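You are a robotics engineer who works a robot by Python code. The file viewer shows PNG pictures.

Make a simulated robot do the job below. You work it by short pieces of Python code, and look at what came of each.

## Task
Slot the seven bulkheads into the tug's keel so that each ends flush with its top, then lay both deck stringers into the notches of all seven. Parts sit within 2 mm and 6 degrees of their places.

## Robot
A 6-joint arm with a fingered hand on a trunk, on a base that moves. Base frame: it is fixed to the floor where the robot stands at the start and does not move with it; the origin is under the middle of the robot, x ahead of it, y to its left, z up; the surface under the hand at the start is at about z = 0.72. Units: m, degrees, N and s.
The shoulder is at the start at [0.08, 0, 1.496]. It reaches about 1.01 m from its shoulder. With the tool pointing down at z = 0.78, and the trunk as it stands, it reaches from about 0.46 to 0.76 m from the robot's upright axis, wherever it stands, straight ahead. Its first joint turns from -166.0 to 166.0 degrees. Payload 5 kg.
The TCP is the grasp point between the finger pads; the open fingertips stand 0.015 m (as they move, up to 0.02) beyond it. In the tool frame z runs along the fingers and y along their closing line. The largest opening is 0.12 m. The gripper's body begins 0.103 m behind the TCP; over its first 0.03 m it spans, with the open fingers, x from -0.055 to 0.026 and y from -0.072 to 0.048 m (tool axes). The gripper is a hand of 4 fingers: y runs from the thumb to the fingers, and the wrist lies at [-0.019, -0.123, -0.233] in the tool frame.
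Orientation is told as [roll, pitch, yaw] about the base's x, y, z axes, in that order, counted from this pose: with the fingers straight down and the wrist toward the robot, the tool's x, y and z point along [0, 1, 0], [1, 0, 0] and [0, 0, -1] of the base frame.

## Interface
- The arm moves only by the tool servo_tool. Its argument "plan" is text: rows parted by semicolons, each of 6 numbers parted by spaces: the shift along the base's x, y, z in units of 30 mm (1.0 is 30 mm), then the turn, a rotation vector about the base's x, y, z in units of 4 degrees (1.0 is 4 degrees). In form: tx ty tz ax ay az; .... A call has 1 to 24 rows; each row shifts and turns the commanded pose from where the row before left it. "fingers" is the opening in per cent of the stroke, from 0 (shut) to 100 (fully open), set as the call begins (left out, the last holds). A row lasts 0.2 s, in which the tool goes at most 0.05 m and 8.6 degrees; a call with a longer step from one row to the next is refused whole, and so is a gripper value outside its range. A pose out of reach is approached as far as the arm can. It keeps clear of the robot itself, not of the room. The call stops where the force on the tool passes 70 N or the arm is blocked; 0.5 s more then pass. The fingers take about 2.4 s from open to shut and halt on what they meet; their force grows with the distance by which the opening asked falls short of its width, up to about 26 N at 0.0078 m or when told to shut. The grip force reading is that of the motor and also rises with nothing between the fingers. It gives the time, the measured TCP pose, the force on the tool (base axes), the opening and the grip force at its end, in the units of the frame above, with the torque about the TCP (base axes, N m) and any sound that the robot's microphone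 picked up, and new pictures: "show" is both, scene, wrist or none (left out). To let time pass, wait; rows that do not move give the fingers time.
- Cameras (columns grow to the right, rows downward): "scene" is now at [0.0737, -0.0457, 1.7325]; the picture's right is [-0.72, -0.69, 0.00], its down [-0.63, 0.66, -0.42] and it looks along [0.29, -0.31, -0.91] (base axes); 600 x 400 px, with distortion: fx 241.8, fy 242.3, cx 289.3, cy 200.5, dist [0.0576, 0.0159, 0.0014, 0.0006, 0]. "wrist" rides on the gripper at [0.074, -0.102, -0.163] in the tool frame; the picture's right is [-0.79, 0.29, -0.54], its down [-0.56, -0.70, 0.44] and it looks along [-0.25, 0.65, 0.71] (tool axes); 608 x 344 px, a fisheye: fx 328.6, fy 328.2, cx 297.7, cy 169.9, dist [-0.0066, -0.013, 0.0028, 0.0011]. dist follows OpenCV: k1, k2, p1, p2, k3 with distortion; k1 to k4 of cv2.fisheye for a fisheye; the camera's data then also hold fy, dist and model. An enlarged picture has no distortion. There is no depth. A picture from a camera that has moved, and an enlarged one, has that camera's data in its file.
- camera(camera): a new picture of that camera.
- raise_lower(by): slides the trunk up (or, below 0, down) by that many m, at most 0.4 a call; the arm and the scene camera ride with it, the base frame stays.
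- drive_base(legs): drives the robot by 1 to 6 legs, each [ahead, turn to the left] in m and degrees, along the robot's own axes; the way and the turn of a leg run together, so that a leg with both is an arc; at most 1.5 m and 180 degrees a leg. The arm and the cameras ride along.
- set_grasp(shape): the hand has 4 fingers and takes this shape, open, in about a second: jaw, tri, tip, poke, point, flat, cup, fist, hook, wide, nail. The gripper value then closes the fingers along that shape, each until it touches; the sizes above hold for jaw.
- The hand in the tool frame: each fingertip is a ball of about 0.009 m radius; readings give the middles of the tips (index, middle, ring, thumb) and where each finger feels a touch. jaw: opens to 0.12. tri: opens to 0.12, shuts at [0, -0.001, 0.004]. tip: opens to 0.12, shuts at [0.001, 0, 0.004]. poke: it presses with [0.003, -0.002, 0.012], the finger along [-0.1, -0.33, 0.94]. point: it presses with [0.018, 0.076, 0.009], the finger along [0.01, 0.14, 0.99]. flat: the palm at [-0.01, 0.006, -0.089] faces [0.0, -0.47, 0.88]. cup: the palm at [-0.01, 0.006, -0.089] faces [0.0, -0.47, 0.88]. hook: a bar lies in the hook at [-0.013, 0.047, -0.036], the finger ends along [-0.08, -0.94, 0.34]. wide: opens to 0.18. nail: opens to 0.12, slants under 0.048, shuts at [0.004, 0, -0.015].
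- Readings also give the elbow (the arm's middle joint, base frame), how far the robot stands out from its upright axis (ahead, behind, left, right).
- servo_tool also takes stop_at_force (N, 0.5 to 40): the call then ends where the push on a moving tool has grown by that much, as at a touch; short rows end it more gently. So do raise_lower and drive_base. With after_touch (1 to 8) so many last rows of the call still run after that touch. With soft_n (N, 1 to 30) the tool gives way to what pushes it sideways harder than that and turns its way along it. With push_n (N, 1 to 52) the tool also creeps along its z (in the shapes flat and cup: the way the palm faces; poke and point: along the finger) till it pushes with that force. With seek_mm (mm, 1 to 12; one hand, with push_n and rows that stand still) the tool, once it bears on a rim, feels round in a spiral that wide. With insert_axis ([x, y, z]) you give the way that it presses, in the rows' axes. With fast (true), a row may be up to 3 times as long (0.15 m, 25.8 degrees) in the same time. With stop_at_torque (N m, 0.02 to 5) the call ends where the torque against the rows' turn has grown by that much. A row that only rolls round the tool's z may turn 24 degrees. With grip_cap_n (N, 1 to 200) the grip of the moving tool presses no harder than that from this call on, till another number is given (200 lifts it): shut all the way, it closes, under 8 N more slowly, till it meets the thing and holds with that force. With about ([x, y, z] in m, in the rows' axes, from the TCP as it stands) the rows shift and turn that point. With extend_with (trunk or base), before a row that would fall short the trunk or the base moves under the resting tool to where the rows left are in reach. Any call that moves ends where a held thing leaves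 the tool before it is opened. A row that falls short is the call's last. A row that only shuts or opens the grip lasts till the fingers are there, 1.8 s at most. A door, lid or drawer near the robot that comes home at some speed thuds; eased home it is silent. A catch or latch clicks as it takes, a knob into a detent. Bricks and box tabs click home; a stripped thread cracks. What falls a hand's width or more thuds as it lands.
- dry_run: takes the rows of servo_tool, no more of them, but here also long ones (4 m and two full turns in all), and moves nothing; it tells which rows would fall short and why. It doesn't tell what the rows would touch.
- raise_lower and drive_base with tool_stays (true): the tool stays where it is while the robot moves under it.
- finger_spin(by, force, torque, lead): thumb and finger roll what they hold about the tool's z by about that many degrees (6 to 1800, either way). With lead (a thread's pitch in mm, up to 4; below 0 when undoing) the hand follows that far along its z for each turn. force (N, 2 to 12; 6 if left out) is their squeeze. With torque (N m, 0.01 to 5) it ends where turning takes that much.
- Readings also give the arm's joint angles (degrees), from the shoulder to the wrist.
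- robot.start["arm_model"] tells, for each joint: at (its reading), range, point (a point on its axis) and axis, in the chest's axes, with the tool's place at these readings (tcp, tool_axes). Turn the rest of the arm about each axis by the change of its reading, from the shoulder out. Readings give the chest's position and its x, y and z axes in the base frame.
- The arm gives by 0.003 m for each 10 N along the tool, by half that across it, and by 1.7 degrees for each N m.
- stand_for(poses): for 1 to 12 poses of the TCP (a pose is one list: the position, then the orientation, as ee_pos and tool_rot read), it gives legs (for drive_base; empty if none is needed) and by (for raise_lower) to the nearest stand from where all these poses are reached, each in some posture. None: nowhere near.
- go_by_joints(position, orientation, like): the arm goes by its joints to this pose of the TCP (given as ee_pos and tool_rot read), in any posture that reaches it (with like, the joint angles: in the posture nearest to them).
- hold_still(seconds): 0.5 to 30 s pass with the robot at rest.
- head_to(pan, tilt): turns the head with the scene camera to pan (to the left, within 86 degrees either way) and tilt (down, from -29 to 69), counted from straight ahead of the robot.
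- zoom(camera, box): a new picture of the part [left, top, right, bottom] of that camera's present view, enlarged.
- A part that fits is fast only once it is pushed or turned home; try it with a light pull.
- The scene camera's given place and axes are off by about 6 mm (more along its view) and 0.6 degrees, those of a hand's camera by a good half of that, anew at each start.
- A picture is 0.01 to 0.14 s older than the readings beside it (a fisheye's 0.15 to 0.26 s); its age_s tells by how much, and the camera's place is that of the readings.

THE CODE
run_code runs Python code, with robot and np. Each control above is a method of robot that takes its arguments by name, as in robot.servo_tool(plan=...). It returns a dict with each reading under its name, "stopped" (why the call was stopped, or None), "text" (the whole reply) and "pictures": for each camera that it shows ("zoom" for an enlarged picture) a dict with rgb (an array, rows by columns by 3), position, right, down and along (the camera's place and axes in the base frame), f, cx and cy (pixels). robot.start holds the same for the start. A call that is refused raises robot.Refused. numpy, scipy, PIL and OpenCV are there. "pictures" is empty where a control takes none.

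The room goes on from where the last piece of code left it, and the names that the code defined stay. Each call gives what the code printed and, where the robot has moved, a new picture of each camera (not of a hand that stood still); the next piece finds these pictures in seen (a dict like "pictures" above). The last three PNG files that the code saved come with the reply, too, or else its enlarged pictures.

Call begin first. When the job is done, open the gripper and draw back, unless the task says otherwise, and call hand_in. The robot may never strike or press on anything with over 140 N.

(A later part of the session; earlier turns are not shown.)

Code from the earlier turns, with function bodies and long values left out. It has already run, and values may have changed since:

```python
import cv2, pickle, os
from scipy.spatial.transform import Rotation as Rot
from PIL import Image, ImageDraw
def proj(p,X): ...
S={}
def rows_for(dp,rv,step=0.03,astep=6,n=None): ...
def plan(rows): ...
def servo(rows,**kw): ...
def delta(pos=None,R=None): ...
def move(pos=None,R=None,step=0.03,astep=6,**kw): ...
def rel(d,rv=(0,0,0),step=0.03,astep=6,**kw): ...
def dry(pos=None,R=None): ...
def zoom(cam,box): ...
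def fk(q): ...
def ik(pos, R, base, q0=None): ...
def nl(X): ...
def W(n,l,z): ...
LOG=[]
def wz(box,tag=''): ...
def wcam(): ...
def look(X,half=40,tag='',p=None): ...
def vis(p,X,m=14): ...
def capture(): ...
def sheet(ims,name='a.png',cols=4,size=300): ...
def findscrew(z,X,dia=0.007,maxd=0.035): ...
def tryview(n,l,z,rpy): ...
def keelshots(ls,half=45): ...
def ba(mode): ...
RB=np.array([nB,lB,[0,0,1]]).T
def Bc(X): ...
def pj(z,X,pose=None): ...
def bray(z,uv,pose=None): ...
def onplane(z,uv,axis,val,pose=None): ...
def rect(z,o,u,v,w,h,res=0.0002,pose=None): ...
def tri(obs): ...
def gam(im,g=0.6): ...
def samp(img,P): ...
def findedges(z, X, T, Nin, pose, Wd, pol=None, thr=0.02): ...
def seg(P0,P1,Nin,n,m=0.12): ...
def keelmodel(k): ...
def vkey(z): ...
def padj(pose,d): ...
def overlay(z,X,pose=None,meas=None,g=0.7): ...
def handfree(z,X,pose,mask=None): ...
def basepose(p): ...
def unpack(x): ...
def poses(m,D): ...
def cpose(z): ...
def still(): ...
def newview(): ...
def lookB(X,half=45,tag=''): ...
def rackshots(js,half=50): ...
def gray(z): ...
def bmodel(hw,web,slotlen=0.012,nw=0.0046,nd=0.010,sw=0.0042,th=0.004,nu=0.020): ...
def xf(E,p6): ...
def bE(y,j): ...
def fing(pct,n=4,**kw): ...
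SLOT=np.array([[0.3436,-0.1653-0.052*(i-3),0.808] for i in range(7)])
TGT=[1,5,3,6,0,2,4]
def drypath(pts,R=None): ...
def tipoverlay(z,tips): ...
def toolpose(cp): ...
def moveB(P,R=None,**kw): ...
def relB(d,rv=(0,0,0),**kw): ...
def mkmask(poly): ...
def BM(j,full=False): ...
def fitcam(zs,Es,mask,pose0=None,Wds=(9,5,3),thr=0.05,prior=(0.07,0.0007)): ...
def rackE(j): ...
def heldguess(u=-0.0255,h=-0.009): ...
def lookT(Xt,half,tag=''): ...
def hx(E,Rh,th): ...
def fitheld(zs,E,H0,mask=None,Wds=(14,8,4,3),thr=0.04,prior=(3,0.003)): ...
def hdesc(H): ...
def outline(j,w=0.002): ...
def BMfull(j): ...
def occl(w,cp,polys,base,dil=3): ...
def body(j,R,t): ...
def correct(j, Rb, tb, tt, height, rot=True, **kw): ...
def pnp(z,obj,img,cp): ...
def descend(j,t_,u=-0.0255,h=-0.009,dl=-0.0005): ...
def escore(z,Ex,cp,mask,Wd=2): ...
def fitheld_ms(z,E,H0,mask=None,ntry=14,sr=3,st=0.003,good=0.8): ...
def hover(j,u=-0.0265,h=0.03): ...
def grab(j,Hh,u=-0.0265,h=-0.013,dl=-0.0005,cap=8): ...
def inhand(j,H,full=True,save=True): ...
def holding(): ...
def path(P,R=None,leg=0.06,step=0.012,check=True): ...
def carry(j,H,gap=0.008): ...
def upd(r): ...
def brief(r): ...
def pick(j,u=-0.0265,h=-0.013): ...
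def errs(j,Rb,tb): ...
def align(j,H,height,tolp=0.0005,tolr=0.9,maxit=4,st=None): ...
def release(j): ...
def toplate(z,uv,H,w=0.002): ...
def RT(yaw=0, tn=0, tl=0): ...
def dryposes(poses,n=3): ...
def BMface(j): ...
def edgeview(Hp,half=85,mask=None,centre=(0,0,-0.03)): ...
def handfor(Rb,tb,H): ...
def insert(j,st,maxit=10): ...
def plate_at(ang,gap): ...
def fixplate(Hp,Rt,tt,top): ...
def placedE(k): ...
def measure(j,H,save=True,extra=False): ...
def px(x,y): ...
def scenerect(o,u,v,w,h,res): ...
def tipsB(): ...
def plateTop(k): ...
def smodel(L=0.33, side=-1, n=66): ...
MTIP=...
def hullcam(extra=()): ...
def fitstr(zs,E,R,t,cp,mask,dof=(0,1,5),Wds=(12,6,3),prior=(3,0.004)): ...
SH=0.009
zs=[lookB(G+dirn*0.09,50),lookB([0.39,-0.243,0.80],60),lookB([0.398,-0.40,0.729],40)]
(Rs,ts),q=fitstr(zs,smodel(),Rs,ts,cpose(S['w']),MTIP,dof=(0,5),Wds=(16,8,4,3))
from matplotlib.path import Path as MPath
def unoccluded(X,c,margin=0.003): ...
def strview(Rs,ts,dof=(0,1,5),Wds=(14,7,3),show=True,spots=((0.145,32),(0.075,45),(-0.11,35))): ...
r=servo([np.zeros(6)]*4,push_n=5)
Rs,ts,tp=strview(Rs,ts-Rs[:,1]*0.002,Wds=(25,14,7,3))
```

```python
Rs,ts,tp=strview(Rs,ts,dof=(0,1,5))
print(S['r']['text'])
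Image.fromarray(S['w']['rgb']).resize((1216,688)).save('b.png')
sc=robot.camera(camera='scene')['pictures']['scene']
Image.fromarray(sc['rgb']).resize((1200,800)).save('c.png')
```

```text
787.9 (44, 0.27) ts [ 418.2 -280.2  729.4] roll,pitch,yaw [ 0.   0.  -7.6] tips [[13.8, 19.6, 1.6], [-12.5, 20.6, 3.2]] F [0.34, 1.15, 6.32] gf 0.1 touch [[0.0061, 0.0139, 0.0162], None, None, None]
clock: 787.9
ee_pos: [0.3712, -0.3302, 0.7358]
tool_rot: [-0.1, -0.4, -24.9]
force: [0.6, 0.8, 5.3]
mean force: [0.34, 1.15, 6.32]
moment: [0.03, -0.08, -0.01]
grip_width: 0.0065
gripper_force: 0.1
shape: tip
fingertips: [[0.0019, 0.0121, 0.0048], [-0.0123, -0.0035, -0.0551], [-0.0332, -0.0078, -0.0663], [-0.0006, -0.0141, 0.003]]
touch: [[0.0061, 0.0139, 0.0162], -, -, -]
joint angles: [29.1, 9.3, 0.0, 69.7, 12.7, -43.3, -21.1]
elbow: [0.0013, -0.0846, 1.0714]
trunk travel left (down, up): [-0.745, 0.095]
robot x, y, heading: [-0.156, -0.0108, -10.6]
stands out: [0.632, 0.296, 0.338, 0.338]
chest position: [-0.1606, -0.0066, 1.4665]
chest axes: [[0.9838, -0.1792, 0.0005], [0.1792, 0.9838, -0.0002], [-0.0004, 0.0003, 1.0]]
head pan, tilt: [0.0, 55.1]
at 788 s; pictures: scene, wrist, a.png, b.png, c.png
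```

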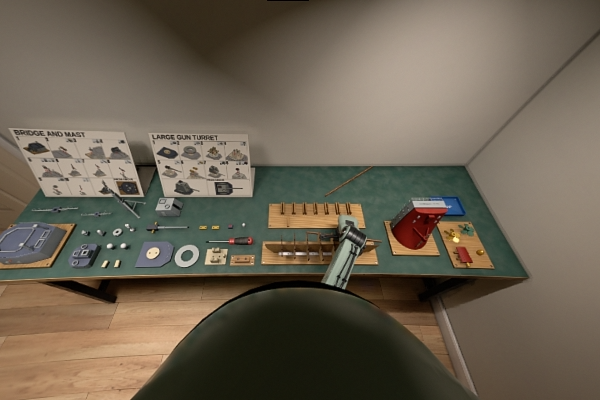

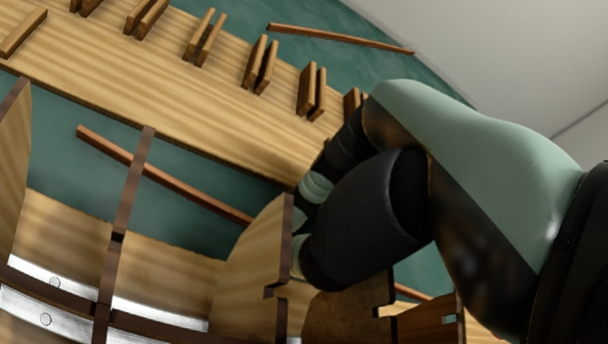

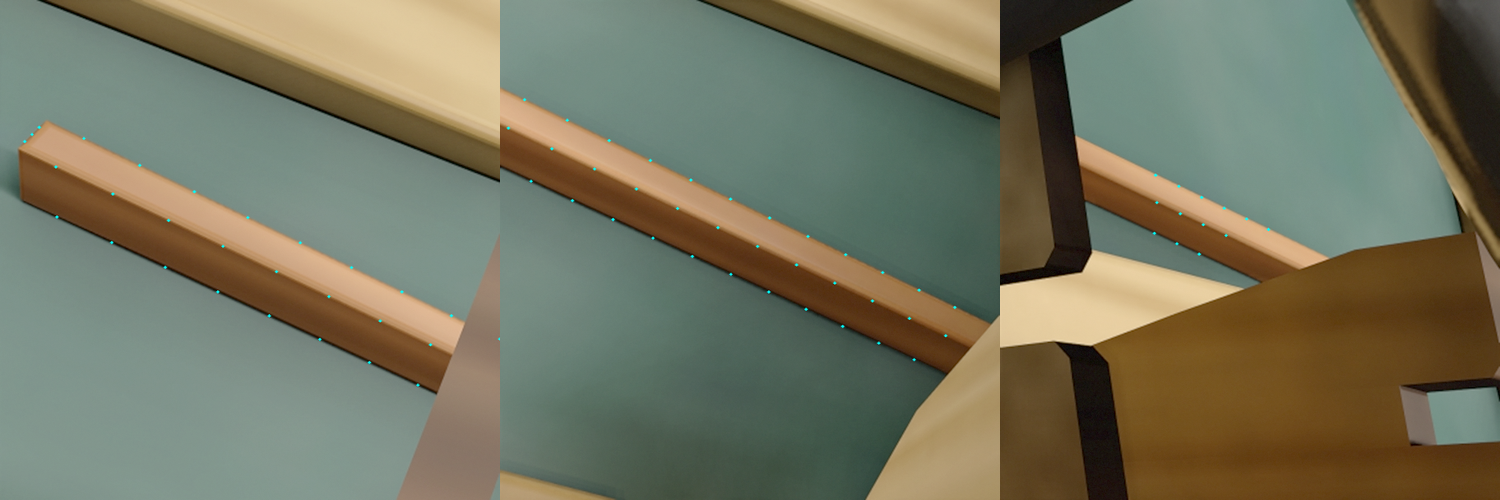

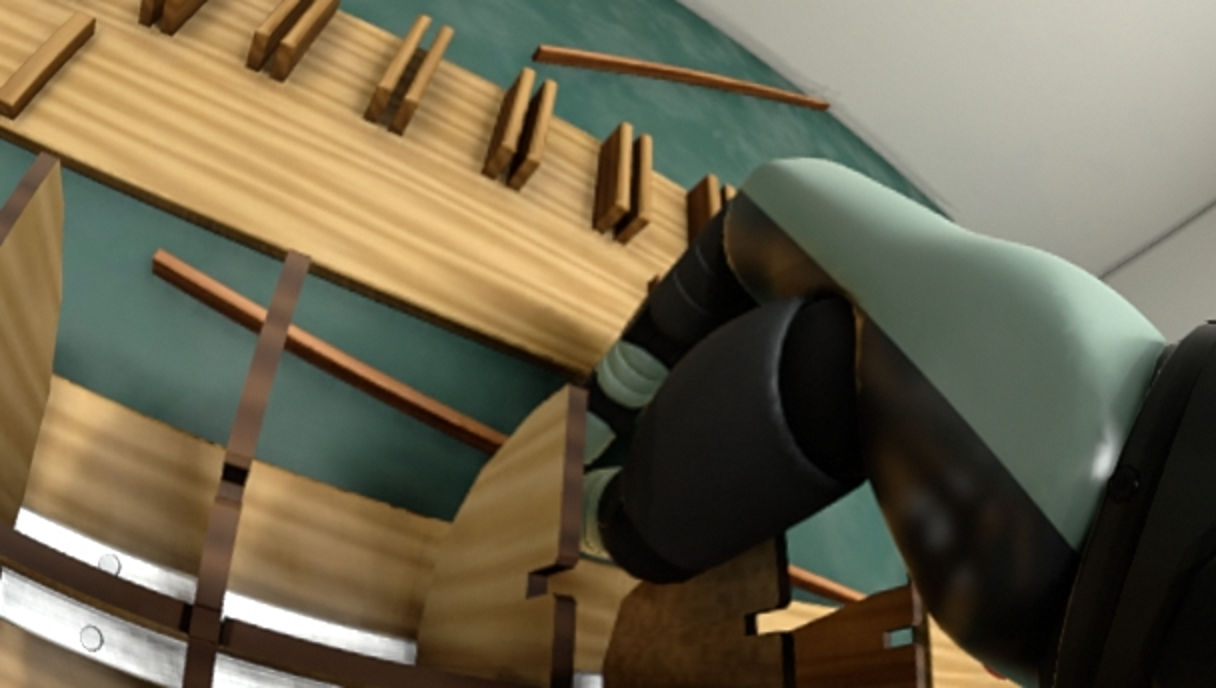

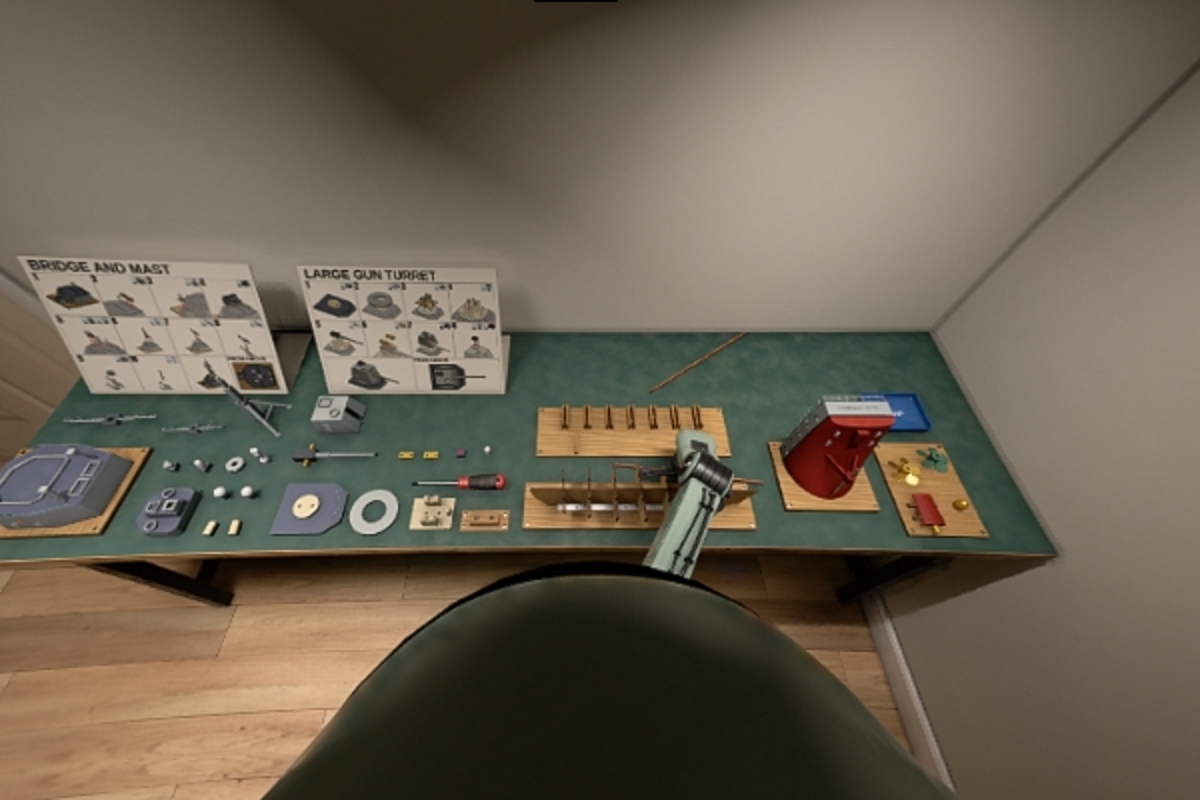

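```python
r=fing(0,n=6,grip_cap_n=2); print(brief(r),r.get('touch'))
Rs2,ts2,tp=strview(Rs,ts,dof=(0,1,4,5))
print(S['r']['fingertips'])
```

```text
t=789.3 B=[ 423.9 -263.3  736.4] rot=[-0.2, -0.5, -24.9] F=[2.0, -0.1, 5.5] M=[0.0, -0.12, 0.02] w=0.0 gf=3.2 [[0.0045, 0.0093, 0.0133], None, None, [0.001, -0.0014, 0.0061]]
789.9 (36, 0.45) ts [ 416.6 -280.   729.4] roll,pitch,yaw [-14.3  -0.   -7.5] tips [[13.3, 19.9, -2.3], [-4.7, 19.3, 3.6]] F [2.3, -0.7, 6.13] gf 2.0 touch [[0.0048, 0.009, 0.013], None, None, [0.0011, -0.0008, 0.0057]]
[[0.0027, 0.0091, 0.0056], [-0.0124, -0.004, -0.0601], [-0.0335, -0.0078, -0.0694], [-0.0004, -0.0096, 0.0042]]
at 790 s; pictures: scene, wrist, a.png
```

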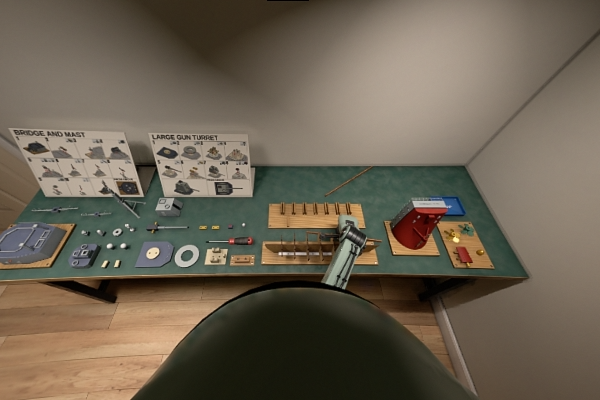

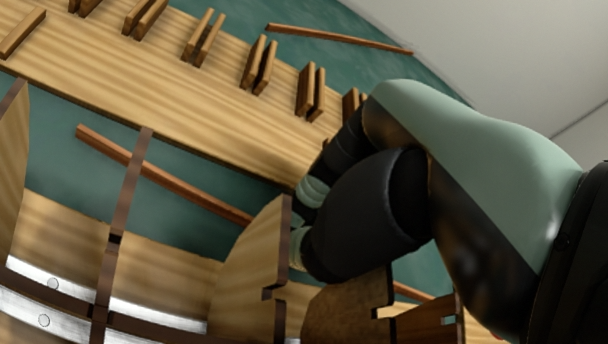

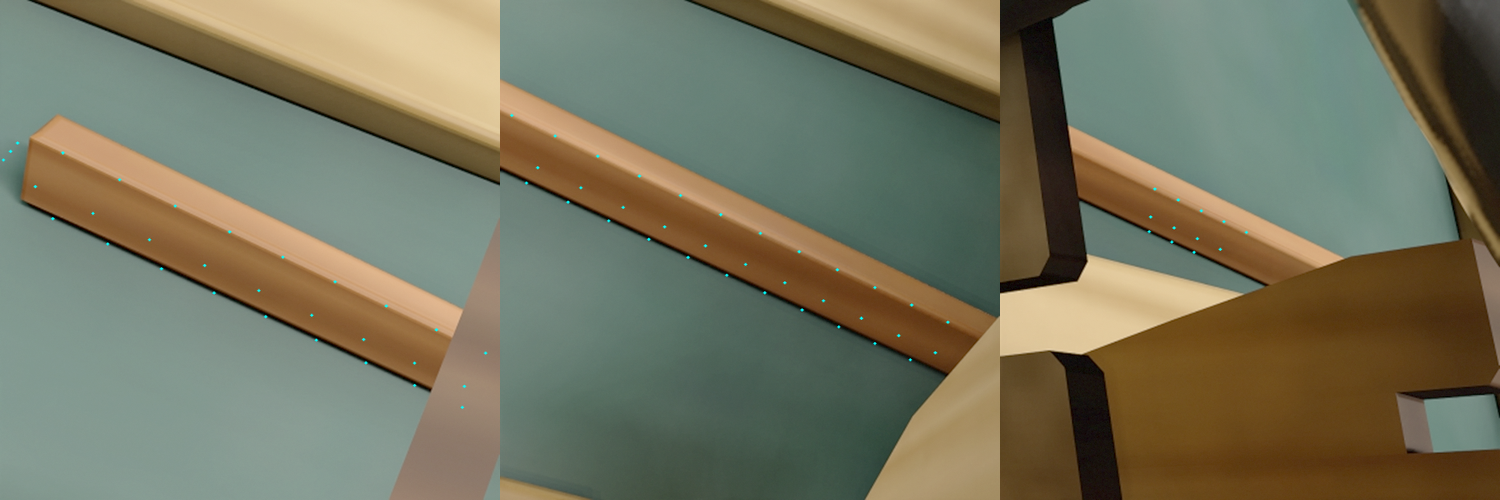

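```python
def leaned(Rs,ts,a):
    # lean by a (deg, + toward +x) about the bottom edge
    piv=np.array([0.002*np.sign(a),0,-SH]); Q=Rot.from_euler('y',a,degrees=True).as_matrix()
    return Rs@Q, ts+Rs@(piv-Q@piv)
zs=LOG[-3:]; cp=cpose(S['w'])
ims=[]
for a in (10,18,26):
    R_,t_=leaned(Rs,ts,a)
    E=smodel(); E=E[unoccluded(hx(E,R_,t_)[:,:3],cp[1])]
    (R_,t_),q=fitstr(zs,E,R_,t_,cp,MTIP,dof=(0,1,4,5),Wds=(8,5,3),prior=(8,0.004))
    tp=(tipsB()[[0,3]]-t_)@R_
    print(a,q,(t_*1000).round(1),Rot.from_matrix(R_).as_euler('yxz',degrees=True).round(1),(tp*1000).round(1).tolist())
    ims.append(overlay(zs[0],hx(E,R_,t_)[:,:3],cp,g=0.6))
sheet(ims,cols=3,size=500)
```

```text
10 (54, 0.47) [ 420.3 -281.   729.5] [14.1  0.  -7.5] [[9.1, 20.4, 3.3], [-9.6, 19.8, -0.1]]
18 (46, 0.36) [ 420.3 -280.5  729.8] [13.3  0.1 -7.4] [[9.4, 19.9, 2.9], [-9.4, 19.3, -0.3]]
26 (23, 0.08) [ 422.  -280.7  729.5] [26.2  0.1 -7.5] [[6.9, 19.9, 4.4], [-10.7, 19.4, -2.9]]
at 790 s; pictures: a.png
```

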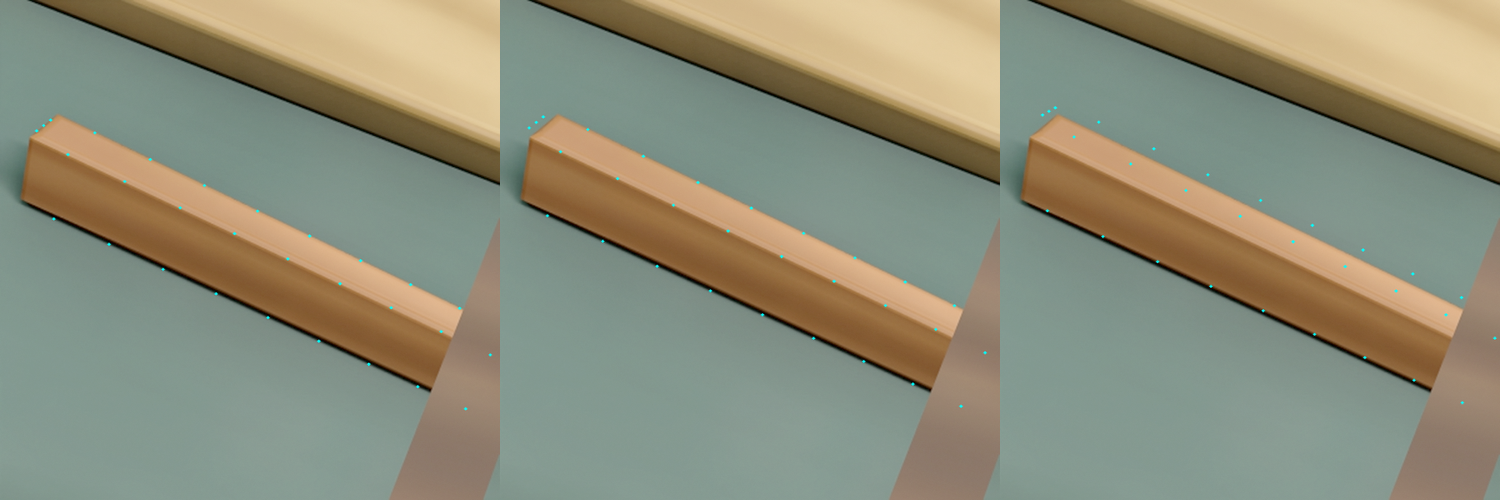

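```python
Rs0,ts0=Rs.copy(),ts.copy()
Rs,ts=leaned(Rs0,ts0,13.5)
r=servo([np.r_[RB@np.array([-0.0005,0,0.002]),0,0,0]]*2) if False else relB([-0.001,0,0.004],step=0.002)
print(brief(r),r.get('touch'),r['fingertips'])
r=still(); print(brief(r),r.get('touch'),r['fingertips'])
newview(); zs=[lookB(ts+Rs[:,1]*a,h) for a,h in ((0.145,32),(0.075,45),(-0.11,35))]
sheet([gam(z['rgb'],0.6) for z in zs],cols=3,size=500)
print(brief(S['r']),S['r'].get('touch'),S['r']['fingertips'])
```

```text
t=790.7 B=[ 420.  -261.4  736.5] rot=[-0.1, 0.0, -25.0] F=[0.9, 0.5, 1.5] M=[0.02, -0.02, 0.03] w=0.0 gf=1.6 [[0.003, 0.004, 0.009], None, None, [0.0009, -0.0022, 0.0062]] [[0.0027, 0.0091, 0.0056], [-0.0124, -0.004, -0.0601], [-0.0335, -0.0078, -0.0694], [-0.0004, -0.0096, 0.0042]]
t=791.2 B=[ 420.1 -261.5  736.5] rot=[-0.1, 0.1, -25.0] F=[0.4, 0.6, 0.4] M=[-0.01, -0.01, 0.02] w=0.0 gf=1.9 [[0.0018, 0.0037, 0.0078], None, None, [0.0004, -0.0013, 0.0062]] [[0.0027, 0.0091, 0.0056], [-0.0124, -0.004, -0.0601], [-0.0335, -0.0078, -0.0694], [0.0003, -0.0097, 0.0041]]
t=791.7 B=[ 420.2 -261.6  736.5] rot=[-0.1, 0.1, -25.0] F=[0.2, 0.0, 0.7] M=[-0.01, 0.01, 0.02] w=0.0 gf=2.1 [[0.0017, 0.0042, 0.0081], None, None, [0.0004, -0.0021, 0.0059]] [[0.0027, 0.0091, 0.0056], [-0.0124, -0.004, -0.0601], [-0.0335, -0.0078, -0.0694], [0.0003, -0.0097, 0.0041]]
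at 792 s; pictures: scene, wrist, a.png
```

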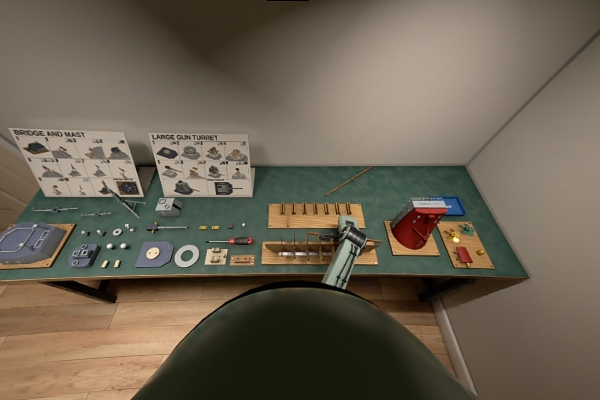

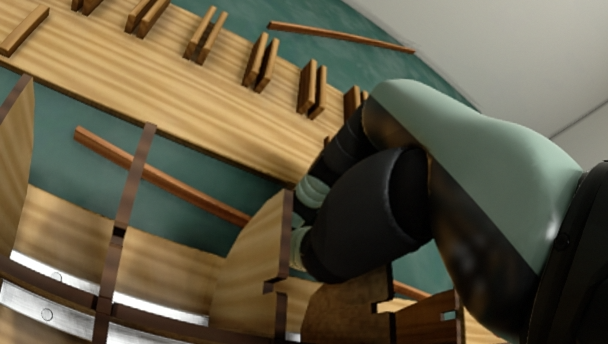

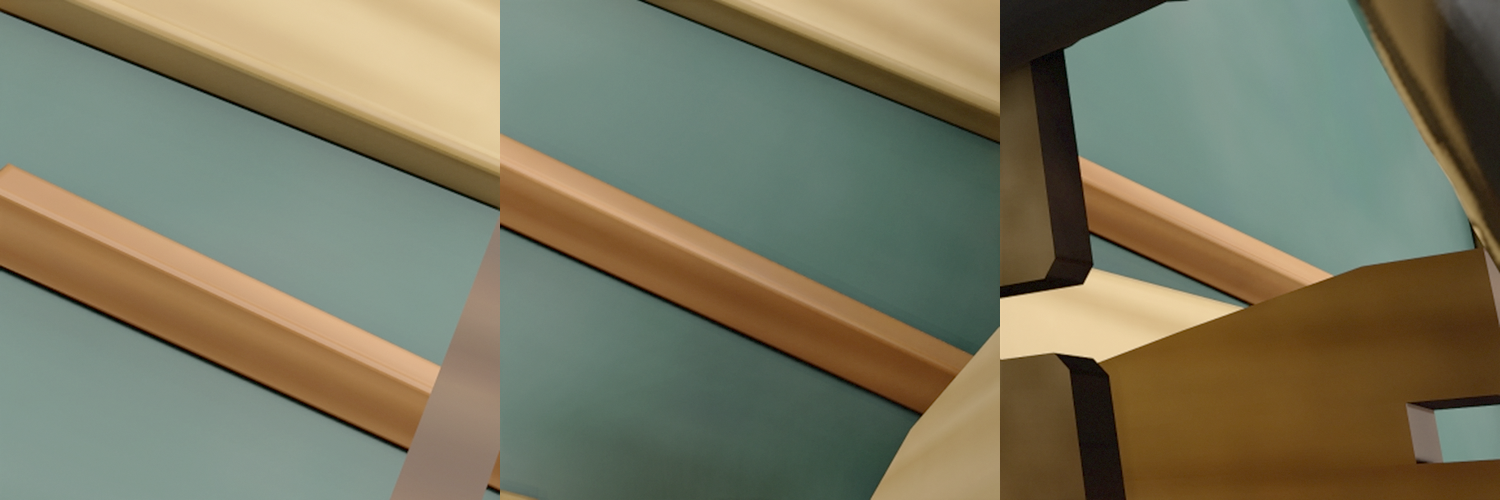

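```python
def multifit(Rs,ts,zs,leans=(-12,0,12),dof=(0,1,4,5),Wds=(10,5,3),show=True,dx=(0,)):
    cp=cpose(S['w']); best=None
    for a in leans:
      for d in dx:
        R_,t_=leaned(Rs,ts,a) if a else (Rs,ts)
        t_=t_+Rs[:,0]*d
        E=smodel(); E=E[unoccluded(hx(E,R_,t_)[:,:3],cp[1])]
        (R_,t_),q=fitstr(zs,E,R_,t_,cp,MTIP,dof=dof,Wds=Wds,prior=(8,0.004))
        sc=q[0]/(1+q[1])
        if best is None or sc>best[0]: best=(sc,R_,t_,q,E)
    sc,R_,t_,q,E=best
    tp=(tipsB()[[0,3]]-t_)@R_
    print(q,'ts',(t_*1000).round(1),'roll,pitch,yaw',Rot.from_matrix(R_).as_euler('yxz',degrees=True).round(1),'tips',(tp*1000).round(1).tolist())
    if show: sheet([overlay(z,hx(E,R_,t_)[:,:3],cp,g=0.6) for z in zs],cols=3,size=500)
    return R_,t_,tp
Rs,ts,tp=multifit(Rs0,ts0,zs,dx=(0,-0.0015))
```

```text
(43, 0.41) ts [ 417.  -280.2  729.8] roll,pitch,yaw [17.8  0.  -6.9] tips [[8.6, 20.6, 4.3], [-9.9, 20.9, -0.0]]
at 792 s; pictures: a.png
```

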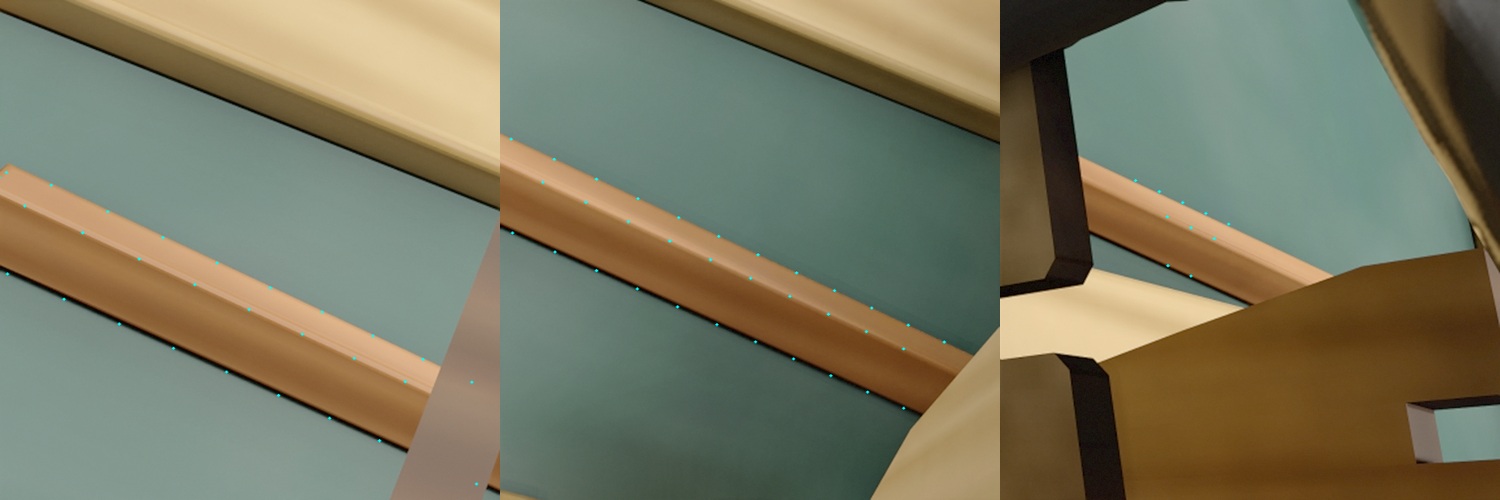

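```python
r=relB([0,0,0.003],step=0.002)
def rep(r): print(r['clock'],(Bc(r['ee_pos'])*1000).round(1),'F',r.get('mean force',r['force']),'gf',r['gripper_force'],r.get('touch'),[r['fingertips'][0],r['fingertips'][3]])
rep(r)
def shots(ts,Rs,spots=((0.15,32),(0.075,45),(-0.11,35))):
    newview(); return [lookB(ts+Rs[:,1]*a,h) for a,h in spots]
zs=shots(ts+[0,0,0.002],Rs); rep(S['r'])
zs1=zs
r=upd(robot.hold_still(seconds=2)); rep(r)
zs=shots(ts+[0,0,0.002],Rs); rep(S['r'])
sheet([gam(z['rgb'],0.6) for z in zs1+zs],cols=3,size=500)
```

```text
792.5 [ 421.1 -262.3  741.3] F [0.3, -0.1, 0.7] gf 2.8 None [[0.0023, 0.007, 0.0055], [-0.0009, -0.0078, 0.0034]]
793.0 [ 421.1 -262.2  741.1] F [-0.27, 0.24, 0.21] gf 2.0 None [[0.0023, 0.007, 0.0055], [-0.0007, -0.0074, 0.003]]
795.0 [ 421.1 -262.3  741.1] F [0.07, 0.14, -0.09] gf 1.8 None [[0.0023, 0.007, 0.0055], [-0.0007, -0.0074, 0.003]]
795.5 [ 421.1 -262.3  741.1] F [0.08, 0.04, -0.31] gf 1.9 None [[0.0023, 0.007, 0.0055], [-0.0007, -0.0074, 0.003]]
at 795 s; pictures: scene, wrist, a.png
```

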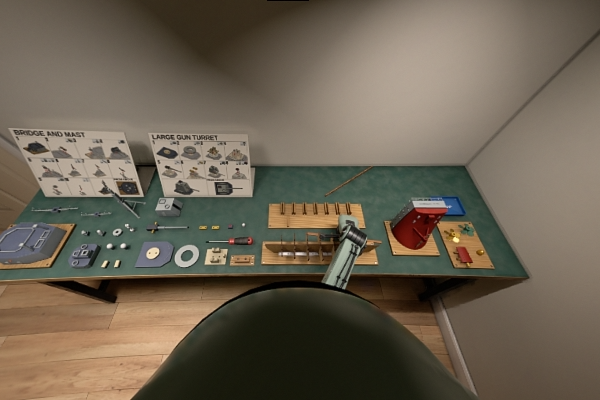

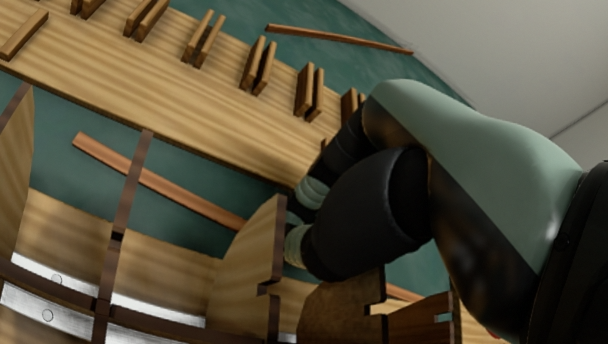

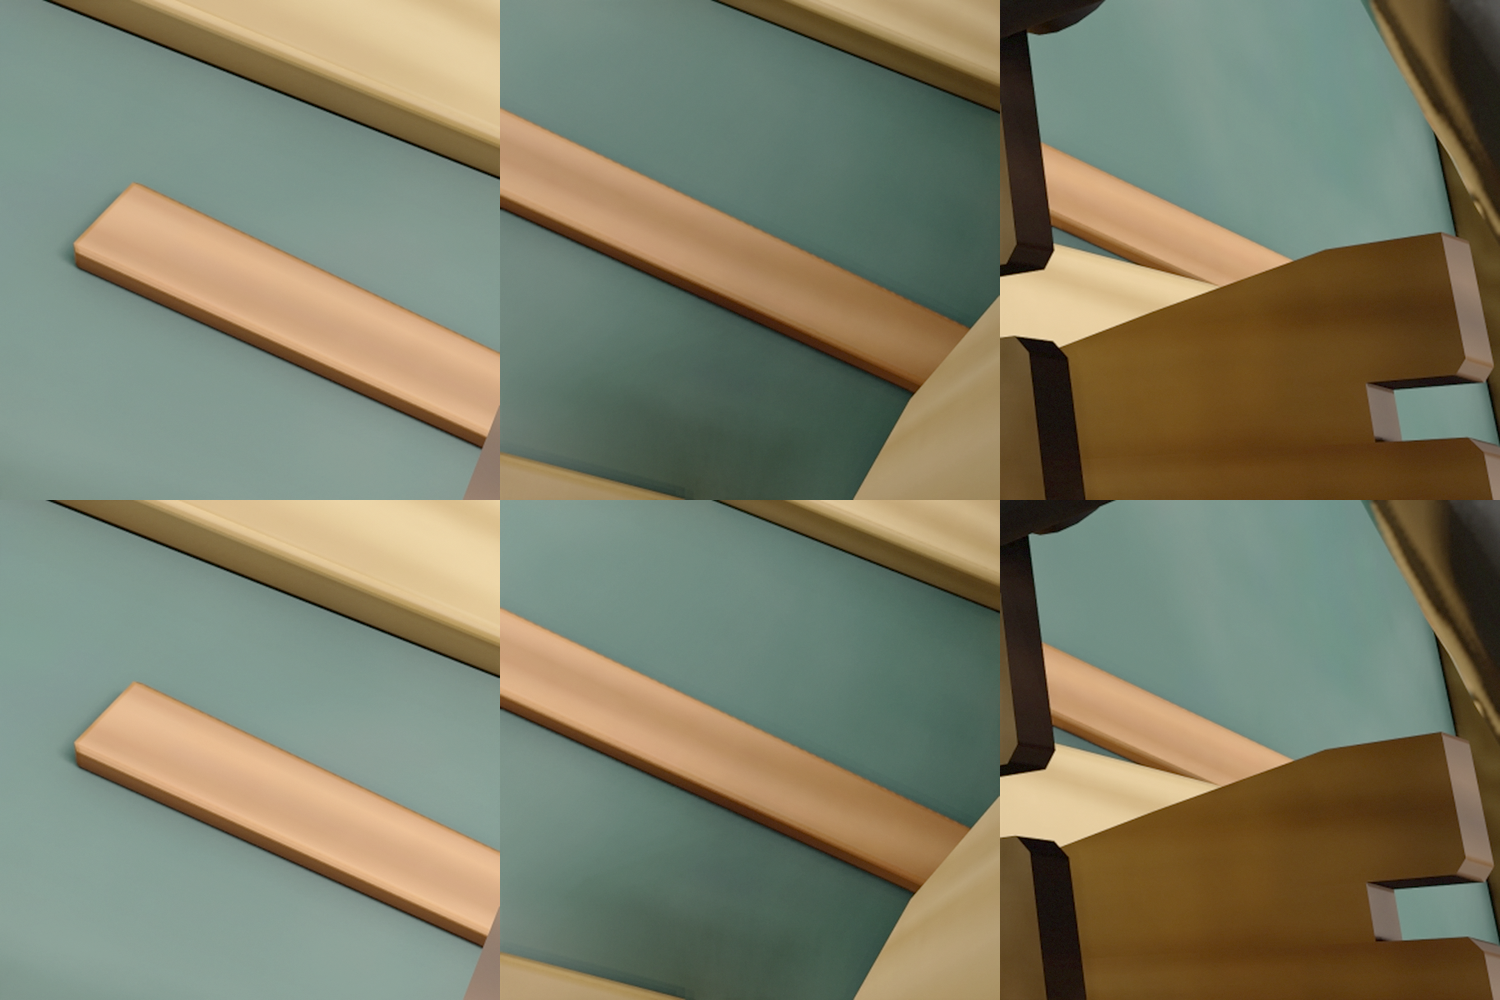

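```python
r=relB([0,0,0.06],step=0.012,stop_at_force=6); rep(r)
r=relB([0,0,0.07],step=0.02); rep(r)
r=relB([0.02,0,0.03],step=0.02); rep(r)
newview()
Image.fromarray(S['w']['rgb']).resize((1216,688)).save('b.png')
z=zoom('scene',[170,150,450,290]); Image.fromarray(z['rgb']).save('c.png'); print(z['rgb'].shape)
```

```text
798.3 [ 420.7 -259.3  800.4] F [0.7, -0.2, 0.5] gf 1.7 None [[0.0023, 0.007, 0.0055], [-0.0007, -0.0074, 0.003]]
799.4 [ 419.9 -262.5  871.3] F [-0.4, -0.2, 0.8] gf 1.3 None [[0.0023, 0.007, 0.0055], [-0.0007, -0.0074, 0.003]]
800.3 [ 439.9 -262.8  898.9] F [1.3, -1.0, 0.4] gf 1.6 None [[0.0023, 0.007, 0.0055], [-0.0007, -0.0074, 0.003]]
(396, 600, 3)
at 801 s; pictures: scene, wrist, b.png, c.png
```

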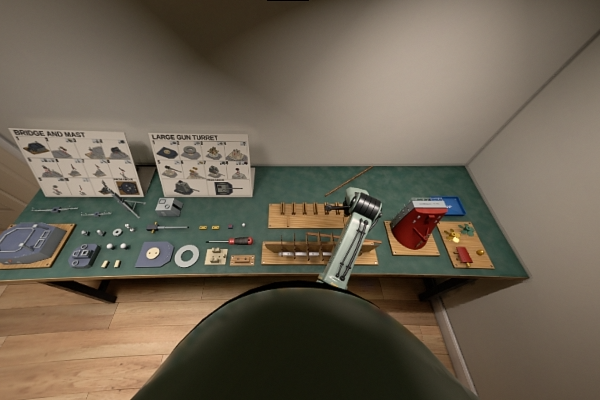

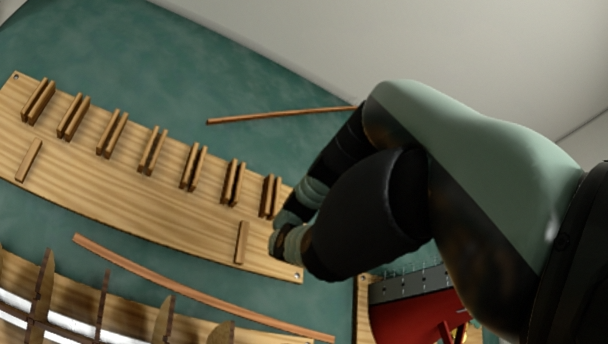

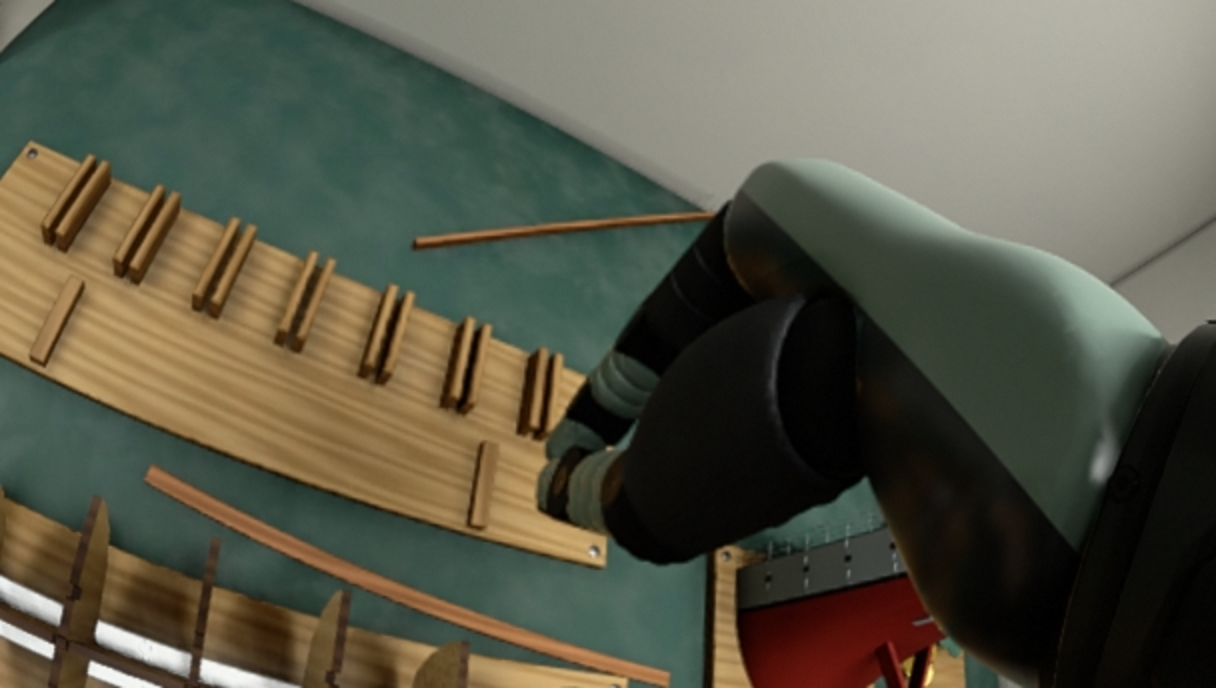

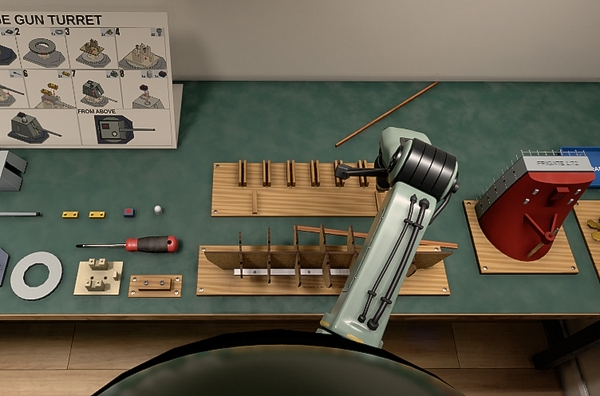

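```python
print(Bc(seen['scene']['position']))
for P,R in [((0.42,-0.10,1.20),RT(90,0,25)),((0.42,-0.10,1.20),RT(90,0,40)),((0.42,-0.10,1.2),RT(75,0,35)),((0.42,-0.05,1.2),RT(-90,0,35))]:
    print(R[:,0].round(2),R[:,2].round(2),dryposes([((0.44,-0.2,1.1),RT(0)),(P,R)],n=6))
print(robot.start['arm_model'])
```

```text
[-0.0507 -0.0353  1.7144]
[-0.91  0.    0.42] [-0.42  0.   -0.91] would fall short: row 8, 9, 10, 11, 12 (row 8: joint 5 at its end (1 is at the shoulder); short by 0.015 m and 10.0 degrees; no clear posture reaches the last pose from here; with extend_with the robot looks for a place from which the rows are in reach)
[-0.77  0.    0.64] [-0.64  0.   -0.77] would fall short: row 8, 9, 10, 11, 12 (row 8: joint 5 at its end (1 is at the shoulder); short by 0.021 m and 13.0 degrees; no clear posture reaches the last pose from here; with extend_with the robot looks for a place from which the rows are in reach)
[-0.79  0.26  0.55] [-0.57  0.   -0.82] would fall short: row 8, 9, 10, 11, 12 (row 8: joint 5 at its end (1 is at the shoulder); short by 0.019 m and 11.0 degrees; no clear posture reaches the last pose from here; with extend_with the robot looks for a place from which the rows are in reach)
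[ 0.82  0.   -0.57] [-0.57  0.   -0.82] would fall short: row 8, 9, 10, 11, 12 (row 8: joint 5 at its end (1 is at the shoulder); short by 0.011 m and 6.0 degrees; no clear posture reaches the last pose from here; with extend_with the robot looks for a place from which the rows are in reach)
{'at': [28.24, 1.86, 0.0, 129.06, 16.67, -97.0, -21.09], 'range': [[-164.0, 164.0], [-66.0, 124.0], [0.0, 0.0], [2.0, 147.0], [-164.0, 164.0], [-115.0, 115.0], [-172.0, 172.0]], 'point': [[0.0799, 0.0001, 0.1051], [0.0799, 0.0001, 0.0001], [0.0834, -0.0018, -0.122], [0.1257, -0.0245, -0.4056], [0.2204, -0.0754, -0.3636], [0.3742, -0.158, -0.2122], [0.4164, -0.1581, -0.268]], 'axis': [[0.0001, 0.0, -1.0], [-0.4732, -0.881, 0.0], [0.0, 0.0, 0.0], [-0.4732, -0.881, 0.0], [0.6656, -0.3575, 0.6551], [-0.2878, -0.9329, -0.2167], [0.6023, -0.0004, -0.7982]], 'slides': [False, False, False, False, False, False, False], 'tcp': [0.4973, -0.1387, -0.4451], 'tool_axes': [[0.0006, 1.0, -0.0001], [1.0, -0.0006, 0.0006], [0.0006, -0.0001, -1.0]]}
at 801 s; pictures: scene, wrist
```

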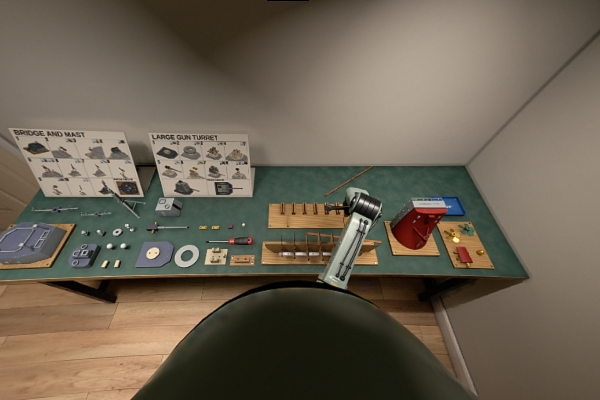

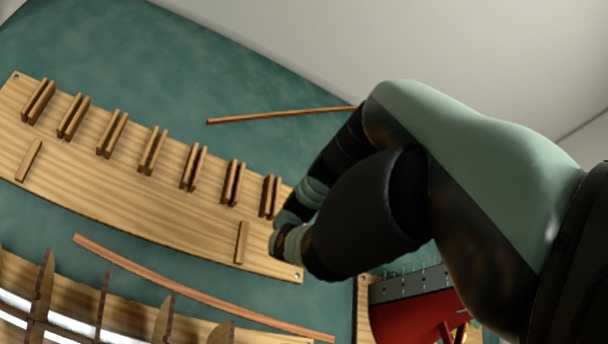

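```python
def Rxz(x,z):
    z=np.array(z,float); z/=np.linalg.norm(z); x=np.array(x,float); x-=z*(x@z); x/=np.linalg.norm(x); return np.c_[x,np.cross(z,x),z]
cam=Bc(seen['scene']['position'])
for P,zd in [((0.42,-0.05,1.25),(0.5,0.7,0.5)),((0.40,0.0,1.25),(0.2,1,0.1)),((0.45,-0.05,1.3),(0.6,0.3,0.7))]:
    x=cam-np.array(P); x/=np.linalg.norm(x); zd=np.array(zd,float); zd-=x*(zd@x)
    R=Rxz(x,zd)
    print(R[:,0].round(2),R[:,2].round(2),dryposes([((0.50,-0.15,1.05),RT(0,0,-30)),(P,R)],n=6))
```

```text
[-0.71  0.02  0.7 ] [0.51 0.7  0.49] every row is in reach
[-0.7  -0.05  0.72] [0.11 0.98 0.18] every row is in reach
[-0.77  0.02  0.64] [0.61 0.31 0.73] would fall short: row 11, 12 (row 11: joint 4 at its end (1 is at the shoulder); short by 0.023 m and 11.0 degrees; another posture of the arm reaches the last pose; with extend_with the robot looks for a place from which the rows are in reach)
at 801 s; pictures: scene, wrist
```

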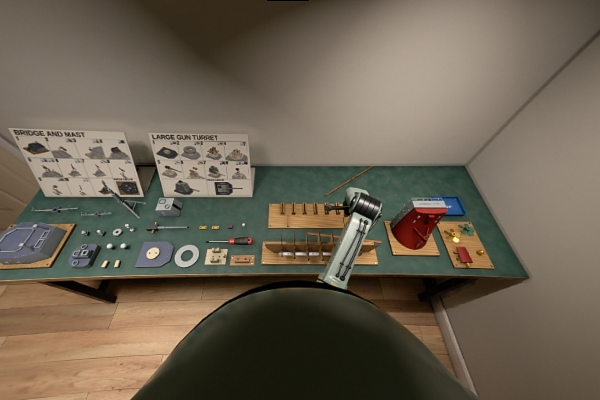

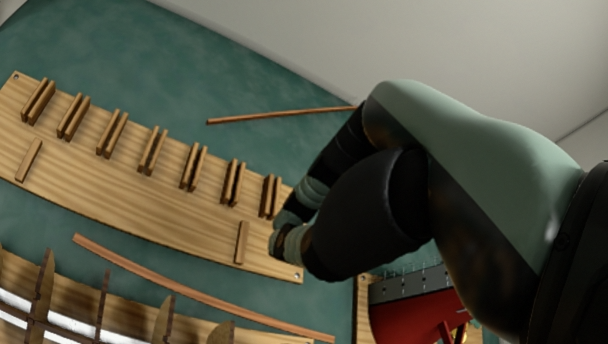

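```python
P=np.array((0.36,0.0,1.35)); x=cam-P; x/=np.linalg.norm(x); zd=np.array((0.2,1,0.1)); zd-=x*(zd@x); Rv=Rxz(x,zd)
t=dryposes([((0.50,-0.15,1.05),RT(0,0,-30)),(P,Rv)],n=6); print(t)
if t.startswith('every'):
    r=moveB((0.48,-0.22,0.98),RT(-10,0,-10),step=0.03); 
    r=moveB((0.50,-0.15,1.05),RT(0,0,-30),step=0.03); r=moveB(P,Rv,step=0.03,astep=6); print(brief(r),r['elbow'])
    still(); sc=robot.camera(camera='scene')['pictures']['scene']
    c=(S['p']-sc['position']); c=np.array([c@sc['right'],c@sc['down'],c@sc['along']]); uv=c[:2]/c[2]*sc['f']+[sc['cx'],sc['cy']]; print(uv,c)
    z=zoom('scene',[uv[0]-35,uv[1]-40,uv[0]+65,uv[1]+40]); Image.fromarray(gam(z['rgb'],0.6)).resize((1200,int(1200*z['rgb'].shape[0]/z['rgb'].shape[1])),Image.LANCZOS).save('a.png')
```

```text
every row is in reach
t=807.0 B=[ 358.3    3.2 1347.2] rot=[106.8, -46.4, -27.2] F=[-0.3, 0.1, -1.8] M=[0.01, 0.04, 0.03] w=0.0 gf=2.4 [-0.0221, -0.0629, 1.063]
[270.8142 143.7191] [-0.0409 -0.1256  0.535 ]
at 808 s; pictures: scene, wrist, a.png
```

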